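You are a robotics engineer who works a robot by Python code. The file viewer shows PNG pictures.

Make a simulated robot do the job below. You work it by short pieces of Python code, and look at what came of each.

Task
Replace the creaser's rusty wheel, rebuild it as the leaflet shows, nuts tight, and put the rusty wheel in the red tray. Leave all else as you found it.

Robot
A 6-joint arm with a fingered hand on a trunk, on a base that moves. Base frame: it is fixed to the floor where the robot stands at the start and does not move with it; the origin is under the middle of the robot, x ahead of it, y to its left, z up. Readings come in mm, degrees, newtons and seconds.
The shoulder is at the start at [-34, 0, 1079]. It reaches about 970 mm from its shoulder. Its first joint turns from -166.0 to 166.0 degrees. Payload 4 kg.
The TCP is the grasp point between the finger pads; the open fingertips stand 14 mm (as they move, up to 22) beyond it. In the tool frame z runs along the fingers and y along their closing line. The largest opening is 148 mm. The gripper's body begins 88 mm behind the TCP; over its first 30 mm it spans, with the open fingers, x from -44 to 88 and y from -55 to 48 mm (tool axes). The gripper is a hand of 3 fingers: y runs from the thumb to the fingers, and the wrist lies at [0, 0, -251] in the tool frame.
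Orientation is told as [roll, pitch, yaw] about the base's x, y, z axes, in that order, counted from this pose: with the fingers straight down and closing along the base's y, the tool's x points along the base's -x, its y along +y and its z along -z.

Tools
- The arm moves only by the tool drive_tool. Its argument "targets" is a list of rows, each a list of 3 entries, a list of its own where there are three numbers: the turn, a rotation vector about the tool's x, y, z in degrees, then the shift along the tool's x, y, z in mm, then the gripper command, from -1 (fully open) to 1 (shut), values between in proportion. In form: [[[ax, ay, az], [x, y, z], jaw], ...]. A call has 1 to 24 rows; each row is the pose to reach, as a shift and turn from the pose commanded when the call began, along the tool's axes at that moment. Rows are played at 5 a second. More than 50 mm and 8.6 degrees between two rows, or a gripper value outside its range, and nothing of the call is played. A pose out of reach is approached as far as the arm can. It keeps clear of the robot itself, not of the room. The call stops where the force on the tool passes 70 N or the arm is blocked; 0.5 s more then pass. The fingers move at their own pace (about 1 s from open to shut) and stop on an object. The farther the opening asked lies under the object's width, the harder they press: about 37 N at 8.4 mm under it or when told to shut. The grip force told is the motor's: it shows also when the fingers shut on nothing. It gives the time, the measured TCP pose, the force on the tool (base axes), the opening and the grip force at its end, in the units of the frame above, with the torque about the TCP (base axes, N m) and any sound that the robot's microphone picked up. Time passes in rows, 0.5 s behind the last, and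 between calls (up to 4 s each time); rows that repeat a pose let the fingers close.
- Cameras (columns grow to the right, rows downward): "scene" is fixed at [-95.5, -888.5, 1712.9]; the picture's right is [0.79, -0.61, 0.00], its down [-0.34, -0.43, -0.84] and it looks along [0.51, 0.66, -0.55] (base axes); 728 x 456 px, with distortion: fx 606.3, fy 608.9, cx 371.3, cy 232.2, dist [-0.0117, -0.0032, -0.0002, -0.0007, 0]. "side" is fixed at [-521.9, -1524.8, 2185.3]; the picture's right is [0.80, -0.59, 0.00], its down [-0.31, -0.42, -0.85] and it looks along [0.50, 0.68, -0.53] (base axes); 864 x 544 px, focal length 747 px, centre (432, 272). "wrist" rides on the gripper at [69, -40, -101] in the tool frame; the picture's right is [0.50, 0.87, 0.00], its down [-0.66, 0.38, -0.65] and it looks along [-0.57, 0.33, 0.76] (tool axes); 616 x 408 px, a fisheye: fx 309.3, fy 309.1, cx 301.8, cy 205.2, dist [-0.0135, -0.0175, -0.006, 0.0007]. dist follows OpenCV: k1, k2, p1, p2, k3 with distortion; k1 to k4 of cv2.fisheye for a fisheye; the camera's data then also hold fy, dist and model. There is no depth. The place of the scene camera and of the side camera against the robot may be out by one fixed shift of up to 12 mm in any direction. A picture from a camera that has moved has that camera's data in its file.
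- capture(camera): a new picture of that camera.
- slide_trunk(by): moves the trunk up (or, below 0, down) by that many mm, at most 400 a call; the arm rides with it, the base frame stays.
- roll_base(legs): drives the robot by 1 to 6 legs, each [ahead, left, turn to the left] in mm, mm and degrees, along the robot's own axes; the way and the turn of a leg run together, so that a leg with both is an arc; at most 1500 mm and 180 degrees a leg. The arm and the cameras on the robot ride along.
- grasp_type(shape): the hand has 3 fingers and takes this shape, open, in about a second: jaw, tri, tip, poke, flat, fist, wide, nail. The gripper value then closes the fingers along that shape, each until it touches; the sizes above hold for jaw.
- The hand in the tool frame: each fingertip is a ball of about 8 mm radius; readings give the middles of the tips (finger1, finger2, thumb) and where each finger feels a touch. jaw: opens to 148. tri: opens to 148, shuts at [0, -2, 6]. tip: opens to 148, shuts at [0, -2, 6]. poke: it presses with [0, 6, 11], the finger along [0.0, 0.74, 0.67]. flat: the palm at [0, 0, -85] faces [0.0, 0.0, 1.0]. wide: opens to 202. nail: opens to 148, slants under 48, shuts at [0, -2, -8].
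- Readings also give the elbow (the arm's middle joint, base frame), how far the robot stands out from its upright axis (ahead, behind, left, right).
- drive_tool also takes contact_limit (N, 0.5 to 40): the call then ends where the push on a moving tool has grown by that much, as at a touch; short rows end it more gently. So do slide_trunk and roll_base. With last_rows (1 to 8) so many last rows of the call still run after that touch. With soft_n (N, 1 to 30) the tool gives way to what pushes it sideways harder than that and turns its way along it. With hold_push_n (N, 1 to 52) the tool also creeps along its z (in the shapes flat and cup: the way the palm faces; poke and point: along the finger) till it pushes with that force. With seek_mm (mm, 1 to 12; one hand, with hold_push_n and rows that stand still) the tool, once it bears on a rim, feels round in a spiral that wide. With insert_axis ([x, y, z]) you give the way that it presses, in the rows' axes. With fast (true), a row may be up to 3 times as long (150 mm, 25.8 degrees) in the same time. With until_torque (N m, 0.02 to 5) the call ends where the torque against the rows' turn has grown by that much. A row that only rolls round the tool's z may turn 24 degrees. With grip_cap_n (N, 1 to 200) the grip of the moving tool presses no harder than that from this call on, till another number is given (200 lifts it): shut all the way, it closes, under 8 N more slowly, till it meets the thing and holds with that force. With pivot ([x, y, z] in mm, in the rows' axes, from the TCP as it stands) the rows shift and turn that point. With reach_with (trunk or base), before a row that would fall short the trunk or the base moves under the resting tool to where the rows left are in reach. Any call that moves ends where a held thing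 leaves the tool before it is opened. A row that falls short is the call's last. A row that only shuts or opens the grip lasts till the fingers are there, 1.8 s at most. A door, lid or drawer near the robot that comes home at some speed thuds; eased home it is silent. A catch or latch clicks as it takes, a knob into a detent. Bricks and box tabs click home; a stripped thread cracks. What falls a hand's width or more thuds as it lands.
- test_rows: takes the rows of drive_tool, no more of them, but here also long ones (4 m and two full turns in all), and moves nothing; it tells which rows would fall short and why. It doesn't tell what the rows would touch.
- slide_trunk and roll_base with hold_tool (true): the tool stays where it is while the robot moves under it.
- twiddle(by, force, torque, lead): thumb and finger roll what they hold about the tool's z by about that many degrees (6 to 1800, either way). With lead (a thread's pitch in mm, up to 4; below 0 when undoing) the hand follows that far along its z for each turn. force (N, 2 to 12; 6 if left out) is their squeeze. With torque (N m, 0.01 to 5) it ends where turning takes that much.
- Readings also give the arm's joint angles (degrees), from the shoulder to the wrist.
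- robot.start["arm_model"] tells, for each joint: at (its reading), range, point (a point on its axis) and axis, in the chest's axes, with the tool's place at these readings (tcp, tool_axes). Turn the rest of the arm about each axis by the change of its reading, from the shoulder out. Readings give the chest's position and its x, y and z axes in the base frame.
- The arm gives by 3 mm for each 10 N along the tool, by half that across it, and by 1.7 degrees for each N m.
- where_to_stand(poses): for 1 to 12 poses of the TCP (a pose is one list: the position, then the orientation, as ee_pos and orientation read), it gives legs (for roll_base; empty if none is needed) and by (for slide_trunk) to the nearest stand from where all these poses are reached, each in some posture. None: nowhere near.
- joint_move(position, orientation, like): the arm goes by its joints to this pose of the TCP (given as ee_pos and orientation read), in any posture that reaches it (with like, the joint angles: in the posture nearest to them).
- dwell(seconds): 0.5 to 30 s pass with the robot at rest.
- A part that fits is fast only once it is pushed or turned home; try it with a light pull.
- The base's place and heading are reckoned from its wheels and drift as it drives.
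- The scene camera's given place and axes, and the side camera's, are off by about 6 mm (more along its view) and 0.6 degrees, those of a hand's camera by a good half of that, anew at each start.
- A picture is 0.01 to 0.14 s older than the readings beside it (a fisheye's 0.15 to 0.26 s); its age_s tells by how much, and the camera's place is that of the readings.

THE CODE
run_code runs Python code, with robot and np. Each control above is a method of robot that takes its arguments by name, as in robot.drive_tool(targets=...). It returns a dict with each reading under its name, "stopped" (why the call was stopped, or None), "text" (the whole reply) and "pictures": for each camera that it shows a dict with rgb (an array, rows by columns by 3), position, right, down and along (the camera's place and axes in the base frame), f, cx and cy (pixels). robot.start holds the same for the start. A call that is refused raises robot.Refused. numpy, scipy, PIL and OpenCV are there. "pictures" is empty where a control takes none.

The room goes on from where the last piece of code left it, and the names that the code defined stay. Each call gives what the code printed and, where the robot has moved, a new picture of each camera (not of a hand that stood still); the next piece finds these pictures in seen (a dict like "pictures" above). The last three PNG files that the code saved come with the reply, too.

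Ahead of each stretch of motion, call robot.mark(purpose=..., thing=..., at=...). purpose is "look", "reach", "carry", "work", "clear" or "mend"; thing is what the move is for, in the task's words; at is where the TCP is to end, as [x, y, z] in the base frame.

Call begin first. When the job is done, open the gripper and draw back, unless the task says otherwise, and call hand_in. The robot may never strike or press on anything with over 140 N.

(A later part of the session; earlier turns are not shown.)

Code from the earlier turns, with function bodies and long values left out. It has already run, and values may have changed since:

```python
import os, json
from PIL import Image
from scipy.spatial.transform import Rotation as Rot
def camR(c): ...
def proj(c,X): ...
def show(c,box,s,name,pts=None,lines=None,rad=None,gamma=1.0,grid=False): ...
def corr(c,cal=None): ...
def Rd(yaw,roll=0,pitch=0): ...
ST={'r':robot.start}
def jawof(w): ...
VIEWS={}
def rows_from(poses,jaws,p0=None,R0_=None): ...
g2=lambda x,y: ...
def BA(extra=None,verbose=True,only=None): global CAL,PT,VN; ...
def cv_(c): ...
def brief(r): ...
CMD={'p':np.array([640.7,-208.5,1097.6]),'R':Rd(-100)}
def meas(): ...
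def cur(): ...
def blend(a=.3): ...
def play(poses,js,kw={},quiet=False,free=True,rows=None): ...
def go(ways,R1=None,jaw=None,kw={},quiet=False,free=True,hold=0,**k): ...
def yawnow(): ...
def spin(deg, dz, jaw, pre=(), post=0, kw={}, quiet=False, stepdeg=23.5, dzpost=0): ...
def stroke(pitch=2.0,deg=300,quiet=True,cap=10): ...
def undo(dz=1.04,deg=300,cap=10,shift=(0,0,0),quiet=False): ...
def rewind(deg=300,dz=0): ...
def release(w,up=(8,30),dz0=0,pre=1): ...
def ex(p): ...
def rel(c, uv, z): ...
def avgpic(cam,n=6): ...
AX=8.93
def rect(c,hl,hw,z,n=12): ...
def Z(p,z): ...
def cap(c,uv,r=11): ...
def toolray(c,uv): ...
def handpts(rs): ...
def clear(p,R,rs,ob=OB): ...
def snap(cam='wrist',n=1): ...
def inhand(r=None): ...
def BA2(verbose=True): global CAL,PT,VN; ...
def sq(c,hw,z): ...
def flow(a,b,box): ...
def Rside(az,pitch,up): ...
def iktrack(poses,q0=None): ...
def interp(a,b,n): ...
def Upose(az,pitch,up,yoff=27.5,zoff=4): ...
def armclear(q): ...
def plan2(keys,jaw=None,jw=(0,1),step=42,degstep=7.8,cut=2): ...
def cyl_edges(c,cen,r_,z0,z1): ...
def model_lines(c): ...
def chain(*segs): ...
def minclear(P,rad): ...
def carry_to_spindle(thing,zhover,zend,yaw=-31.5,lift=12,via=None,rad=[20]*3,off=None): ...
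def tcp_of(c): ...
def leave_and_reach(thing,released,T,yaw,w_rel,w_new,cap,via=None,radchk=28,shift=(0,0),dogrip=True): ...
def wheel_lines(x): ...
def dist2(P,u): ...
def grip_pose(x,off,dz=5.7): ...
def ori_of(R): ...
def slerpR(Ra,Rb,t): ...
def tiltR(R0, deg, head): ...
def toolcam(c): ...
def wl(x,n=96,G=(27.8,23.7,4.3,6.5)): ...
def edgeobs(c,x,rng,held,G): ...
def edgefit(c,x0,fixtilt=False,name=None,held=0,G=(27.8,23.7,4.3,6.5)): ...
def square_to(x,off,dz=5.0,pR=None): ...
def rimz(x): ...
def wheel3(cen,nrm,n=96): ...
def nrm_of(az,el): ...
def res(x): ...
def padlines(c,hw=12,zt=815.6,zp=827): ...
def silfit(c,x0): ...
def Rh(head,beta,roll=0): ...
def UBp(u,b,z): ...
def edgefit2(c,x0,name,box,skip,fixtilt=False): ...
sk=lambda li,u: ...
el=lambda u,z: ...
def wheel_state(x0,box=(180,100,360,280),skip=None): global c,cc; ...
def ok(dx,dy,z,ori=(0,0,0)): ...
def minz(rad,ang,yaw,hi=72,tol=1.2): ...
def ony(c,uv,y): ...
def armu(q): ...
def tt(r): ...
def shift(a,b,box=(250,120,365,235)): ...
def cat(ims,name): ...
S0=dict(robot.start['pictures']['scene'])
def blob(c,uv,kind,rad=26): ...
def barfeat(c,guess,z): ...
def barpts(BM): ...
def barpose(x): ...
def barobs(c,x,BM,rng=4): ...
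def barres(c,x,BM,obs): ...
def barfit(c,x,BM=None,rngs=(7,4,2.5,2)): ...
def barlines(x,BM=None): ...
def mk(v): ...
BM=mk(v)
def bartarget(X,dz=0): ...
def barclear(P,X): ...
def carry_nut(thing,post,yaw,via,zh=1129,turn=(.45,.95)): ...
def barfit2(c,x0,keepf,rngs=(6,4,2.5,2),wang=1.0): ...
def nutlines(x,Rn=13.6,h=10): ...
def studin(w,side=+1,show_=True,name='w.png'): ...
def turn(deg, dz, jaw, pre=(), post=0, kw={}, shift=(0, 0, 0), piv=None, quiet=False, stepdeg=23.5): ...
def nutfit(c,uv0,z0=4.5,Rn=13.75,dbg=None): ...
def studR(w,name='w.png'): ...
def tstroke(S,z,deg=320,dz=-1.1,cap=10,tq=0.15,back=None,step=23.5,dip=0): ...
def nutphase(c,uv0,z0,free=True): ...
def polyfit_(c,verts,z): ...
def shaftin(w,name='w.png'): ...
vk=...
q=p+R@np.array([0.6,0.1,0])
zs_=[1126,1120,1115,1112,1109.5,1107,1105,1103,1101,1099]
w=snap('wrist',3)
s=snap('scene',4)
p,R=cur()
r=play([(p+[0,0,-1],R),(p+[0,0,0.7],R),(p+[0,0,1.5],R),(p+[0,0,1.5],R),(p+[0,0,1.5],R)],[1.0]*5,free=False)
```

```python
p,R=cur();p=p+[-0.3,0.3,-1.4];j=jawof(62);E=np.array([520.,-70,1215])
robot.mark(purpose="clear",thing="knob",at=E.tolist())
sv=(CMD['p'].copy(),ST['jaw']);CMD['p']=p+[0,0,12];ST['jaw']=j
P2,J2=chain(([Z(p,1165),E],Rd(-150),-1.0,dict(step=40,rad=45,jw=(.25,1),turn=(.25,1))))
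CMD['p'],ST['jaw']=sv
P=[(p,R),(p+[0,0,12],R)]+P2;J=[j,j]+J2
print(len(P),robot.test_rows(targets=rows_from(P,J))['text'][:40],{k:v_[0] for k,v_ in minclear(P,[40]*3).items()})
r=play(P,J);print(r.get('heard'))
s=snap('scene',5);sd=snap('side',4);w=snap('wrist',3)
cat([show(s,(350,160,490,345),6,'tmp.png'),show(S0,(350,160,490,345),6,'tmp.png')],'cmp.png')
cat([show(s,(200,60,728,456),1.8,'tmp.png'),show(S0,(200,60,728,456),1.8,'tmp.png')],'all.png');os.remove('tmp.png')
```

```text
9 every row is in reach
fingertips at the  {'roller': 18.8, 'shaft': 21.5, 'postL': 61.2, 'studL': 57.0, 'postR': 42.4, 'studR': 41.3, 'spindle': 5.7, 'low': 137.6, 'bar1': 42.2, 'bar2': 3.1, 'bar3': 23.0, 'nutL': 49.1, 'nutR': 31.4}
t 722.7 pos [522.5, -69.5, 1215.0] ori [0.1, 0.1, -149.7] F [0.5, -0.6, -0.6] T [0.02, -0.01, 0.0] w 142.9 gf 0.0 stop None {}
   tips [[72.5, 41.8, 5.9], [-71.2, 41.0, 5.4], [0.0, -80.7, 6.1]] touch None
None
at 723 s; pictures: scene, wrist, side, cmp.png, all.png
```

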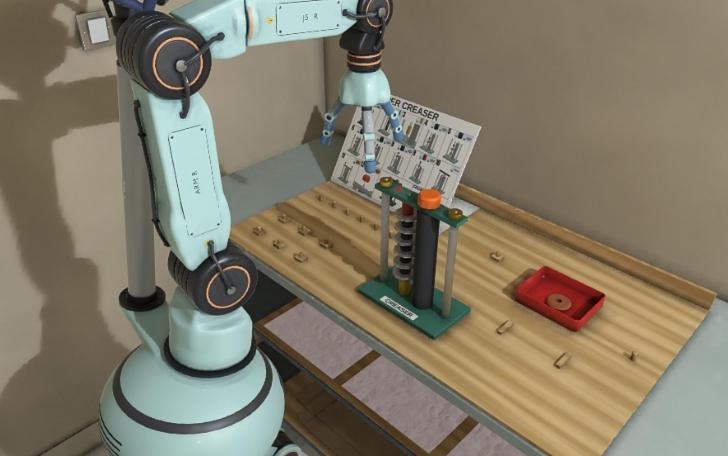

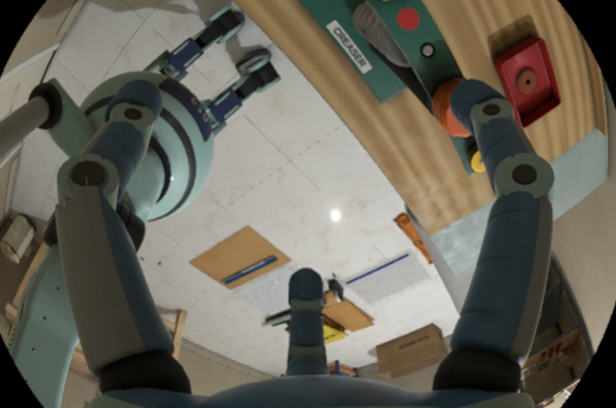

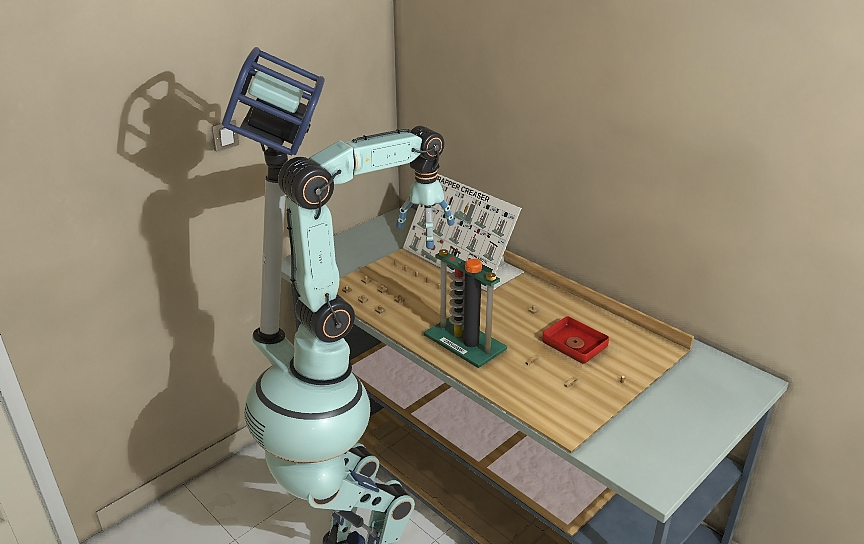

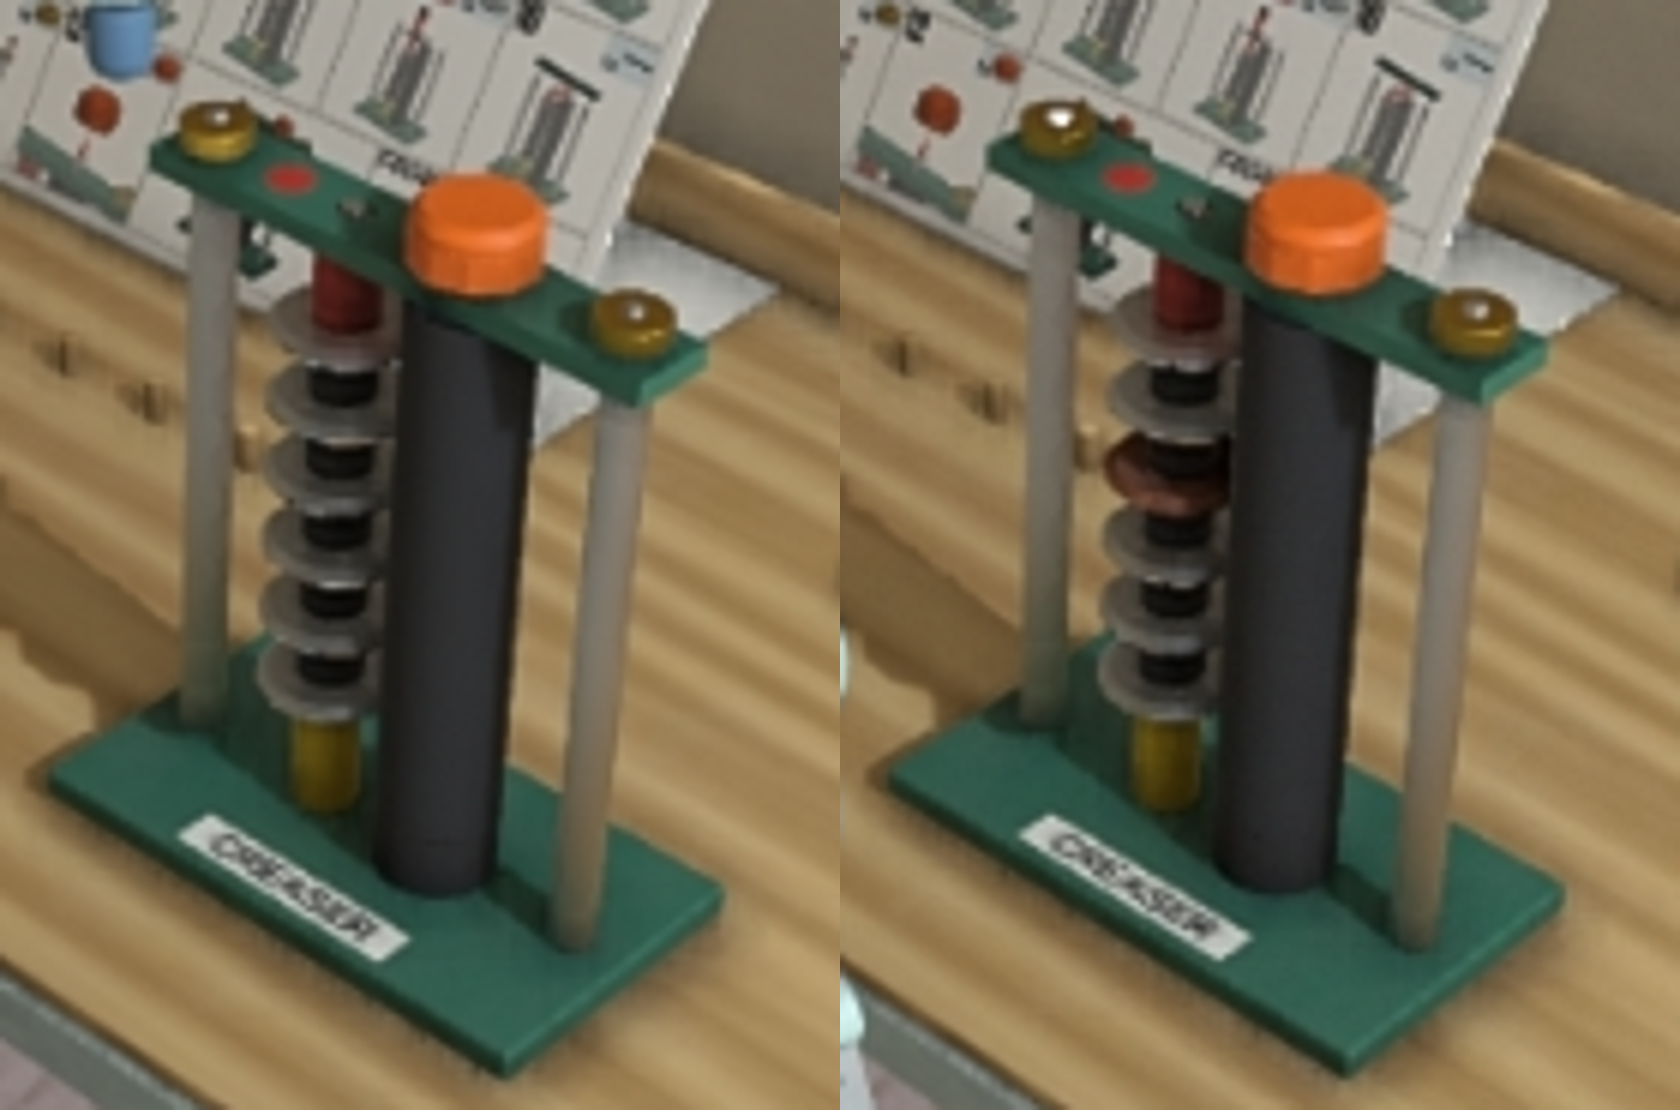

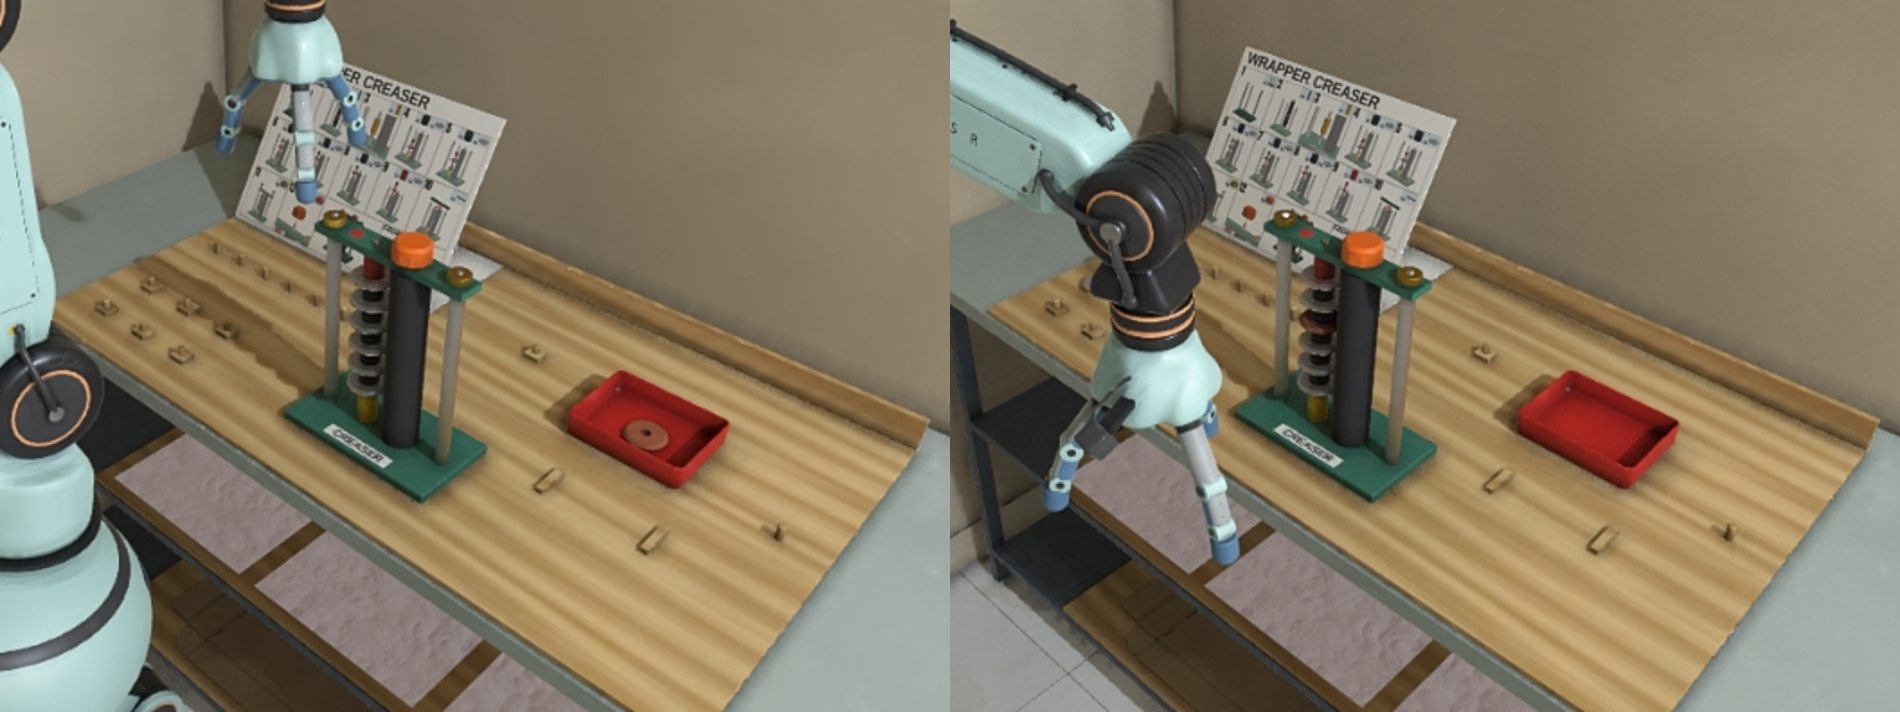

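```python
im=Image.fromarray(VIEWS['v21']['wrist']['rgb']).rotate(180).resize((1540,1020),Image.BICUBIC);im.save('a.png')
im=Image.fromarray(VIEWS['B1']['wrist']['rgb']).crop((390,120,616,345)).rotate(180).resize((1130,1125),Image.BICUBIC);im.save('b.png')
show(S0,(320,80,490,235),7,'c.png')
```

```text
at 723 s; pictures: a.png, b.png, c.png
```

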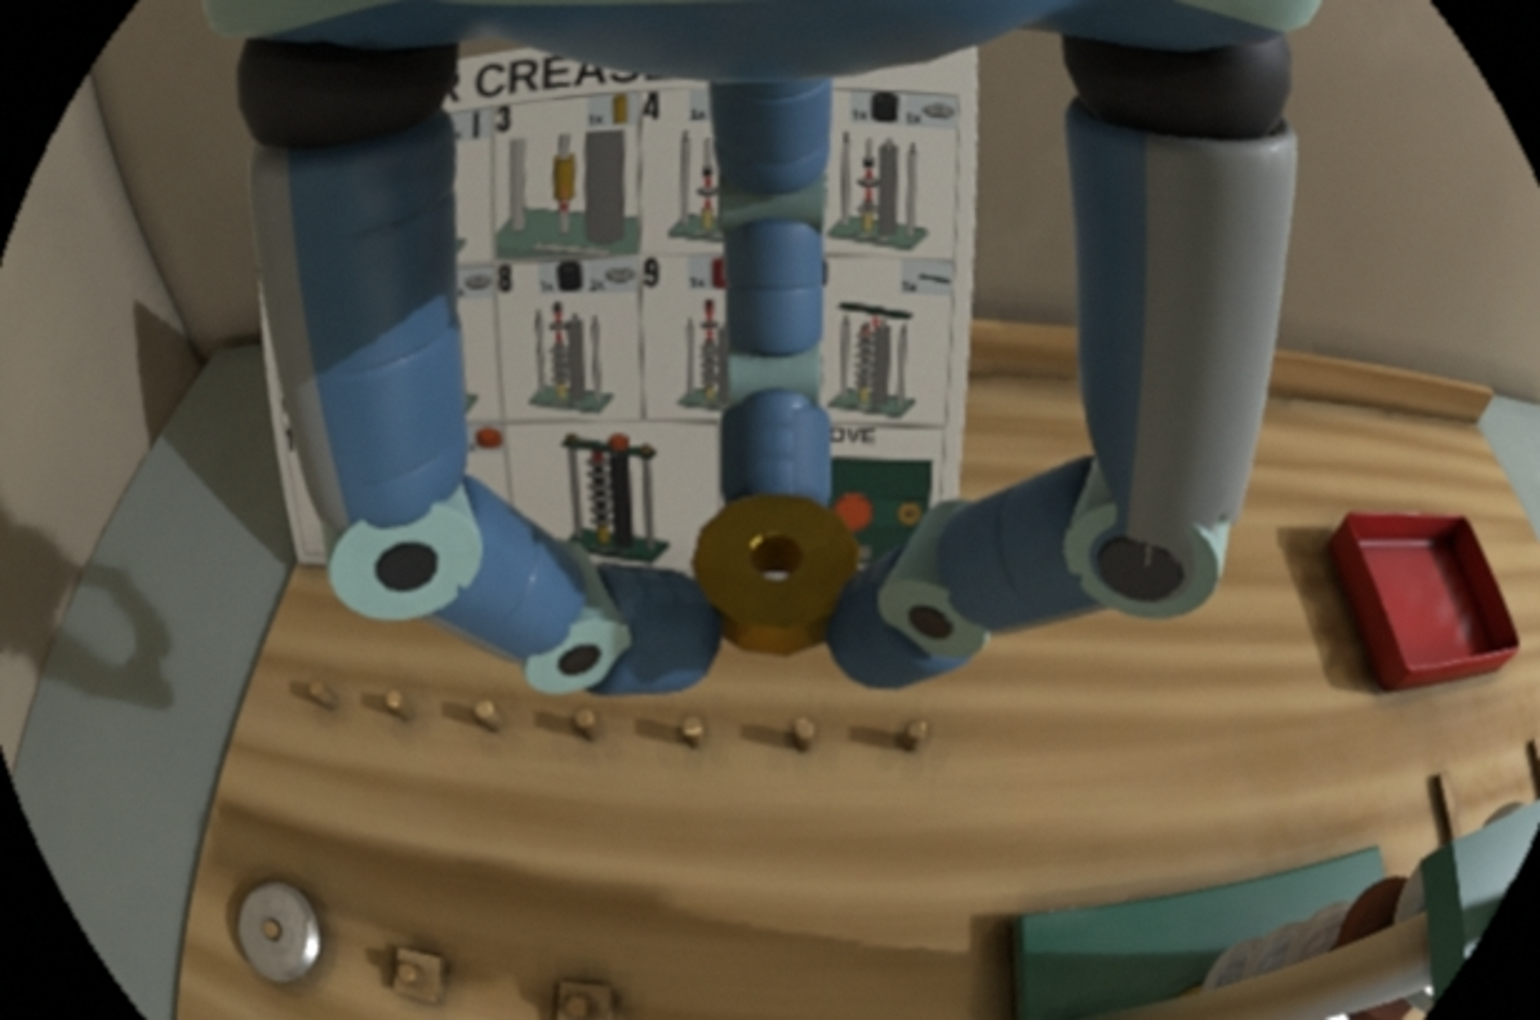

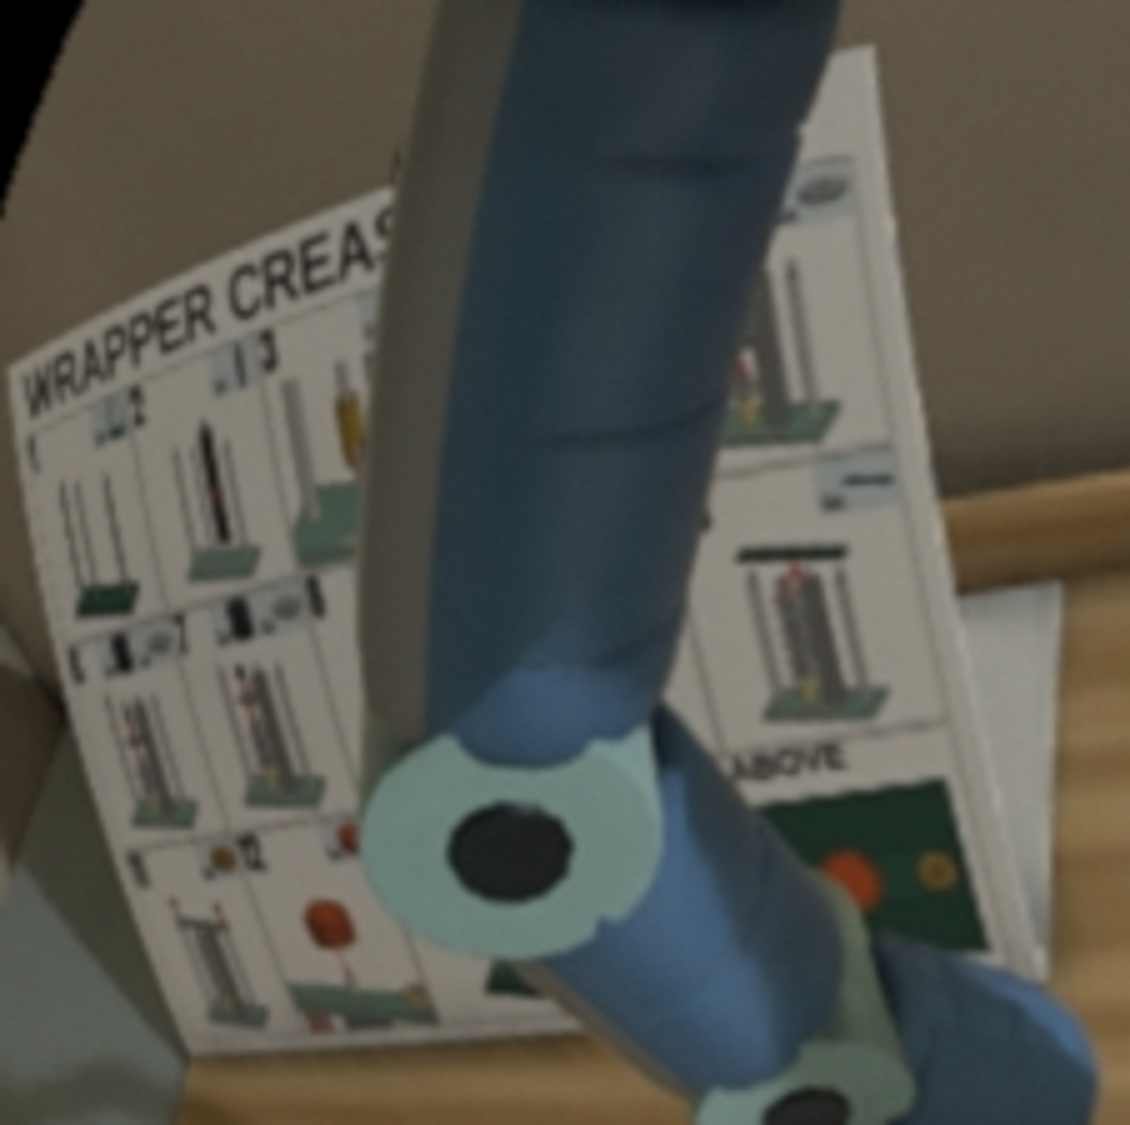

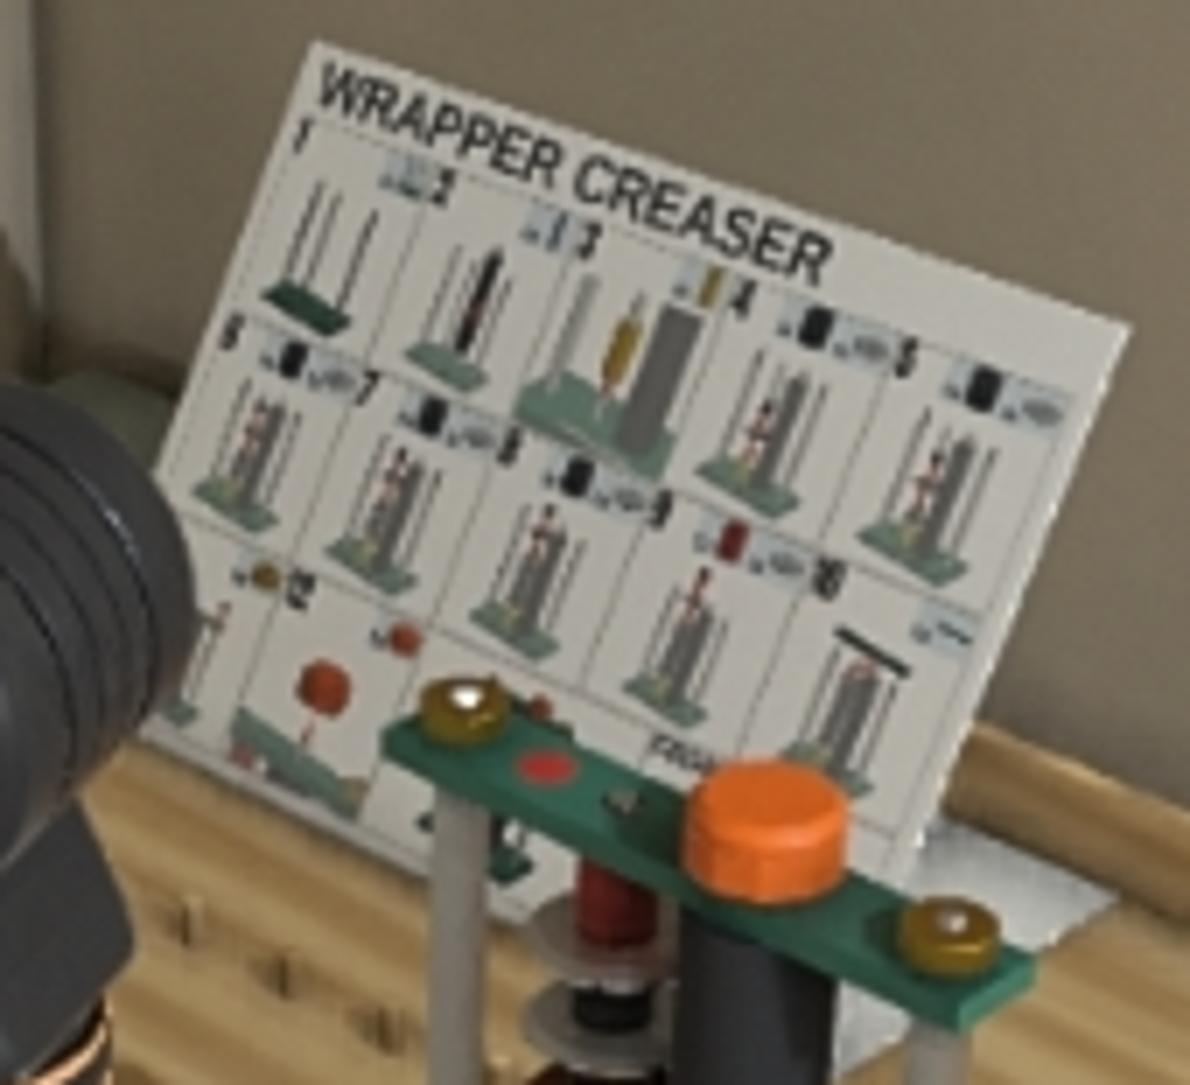

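Request:
hand_in()

```text
Handed in.
```

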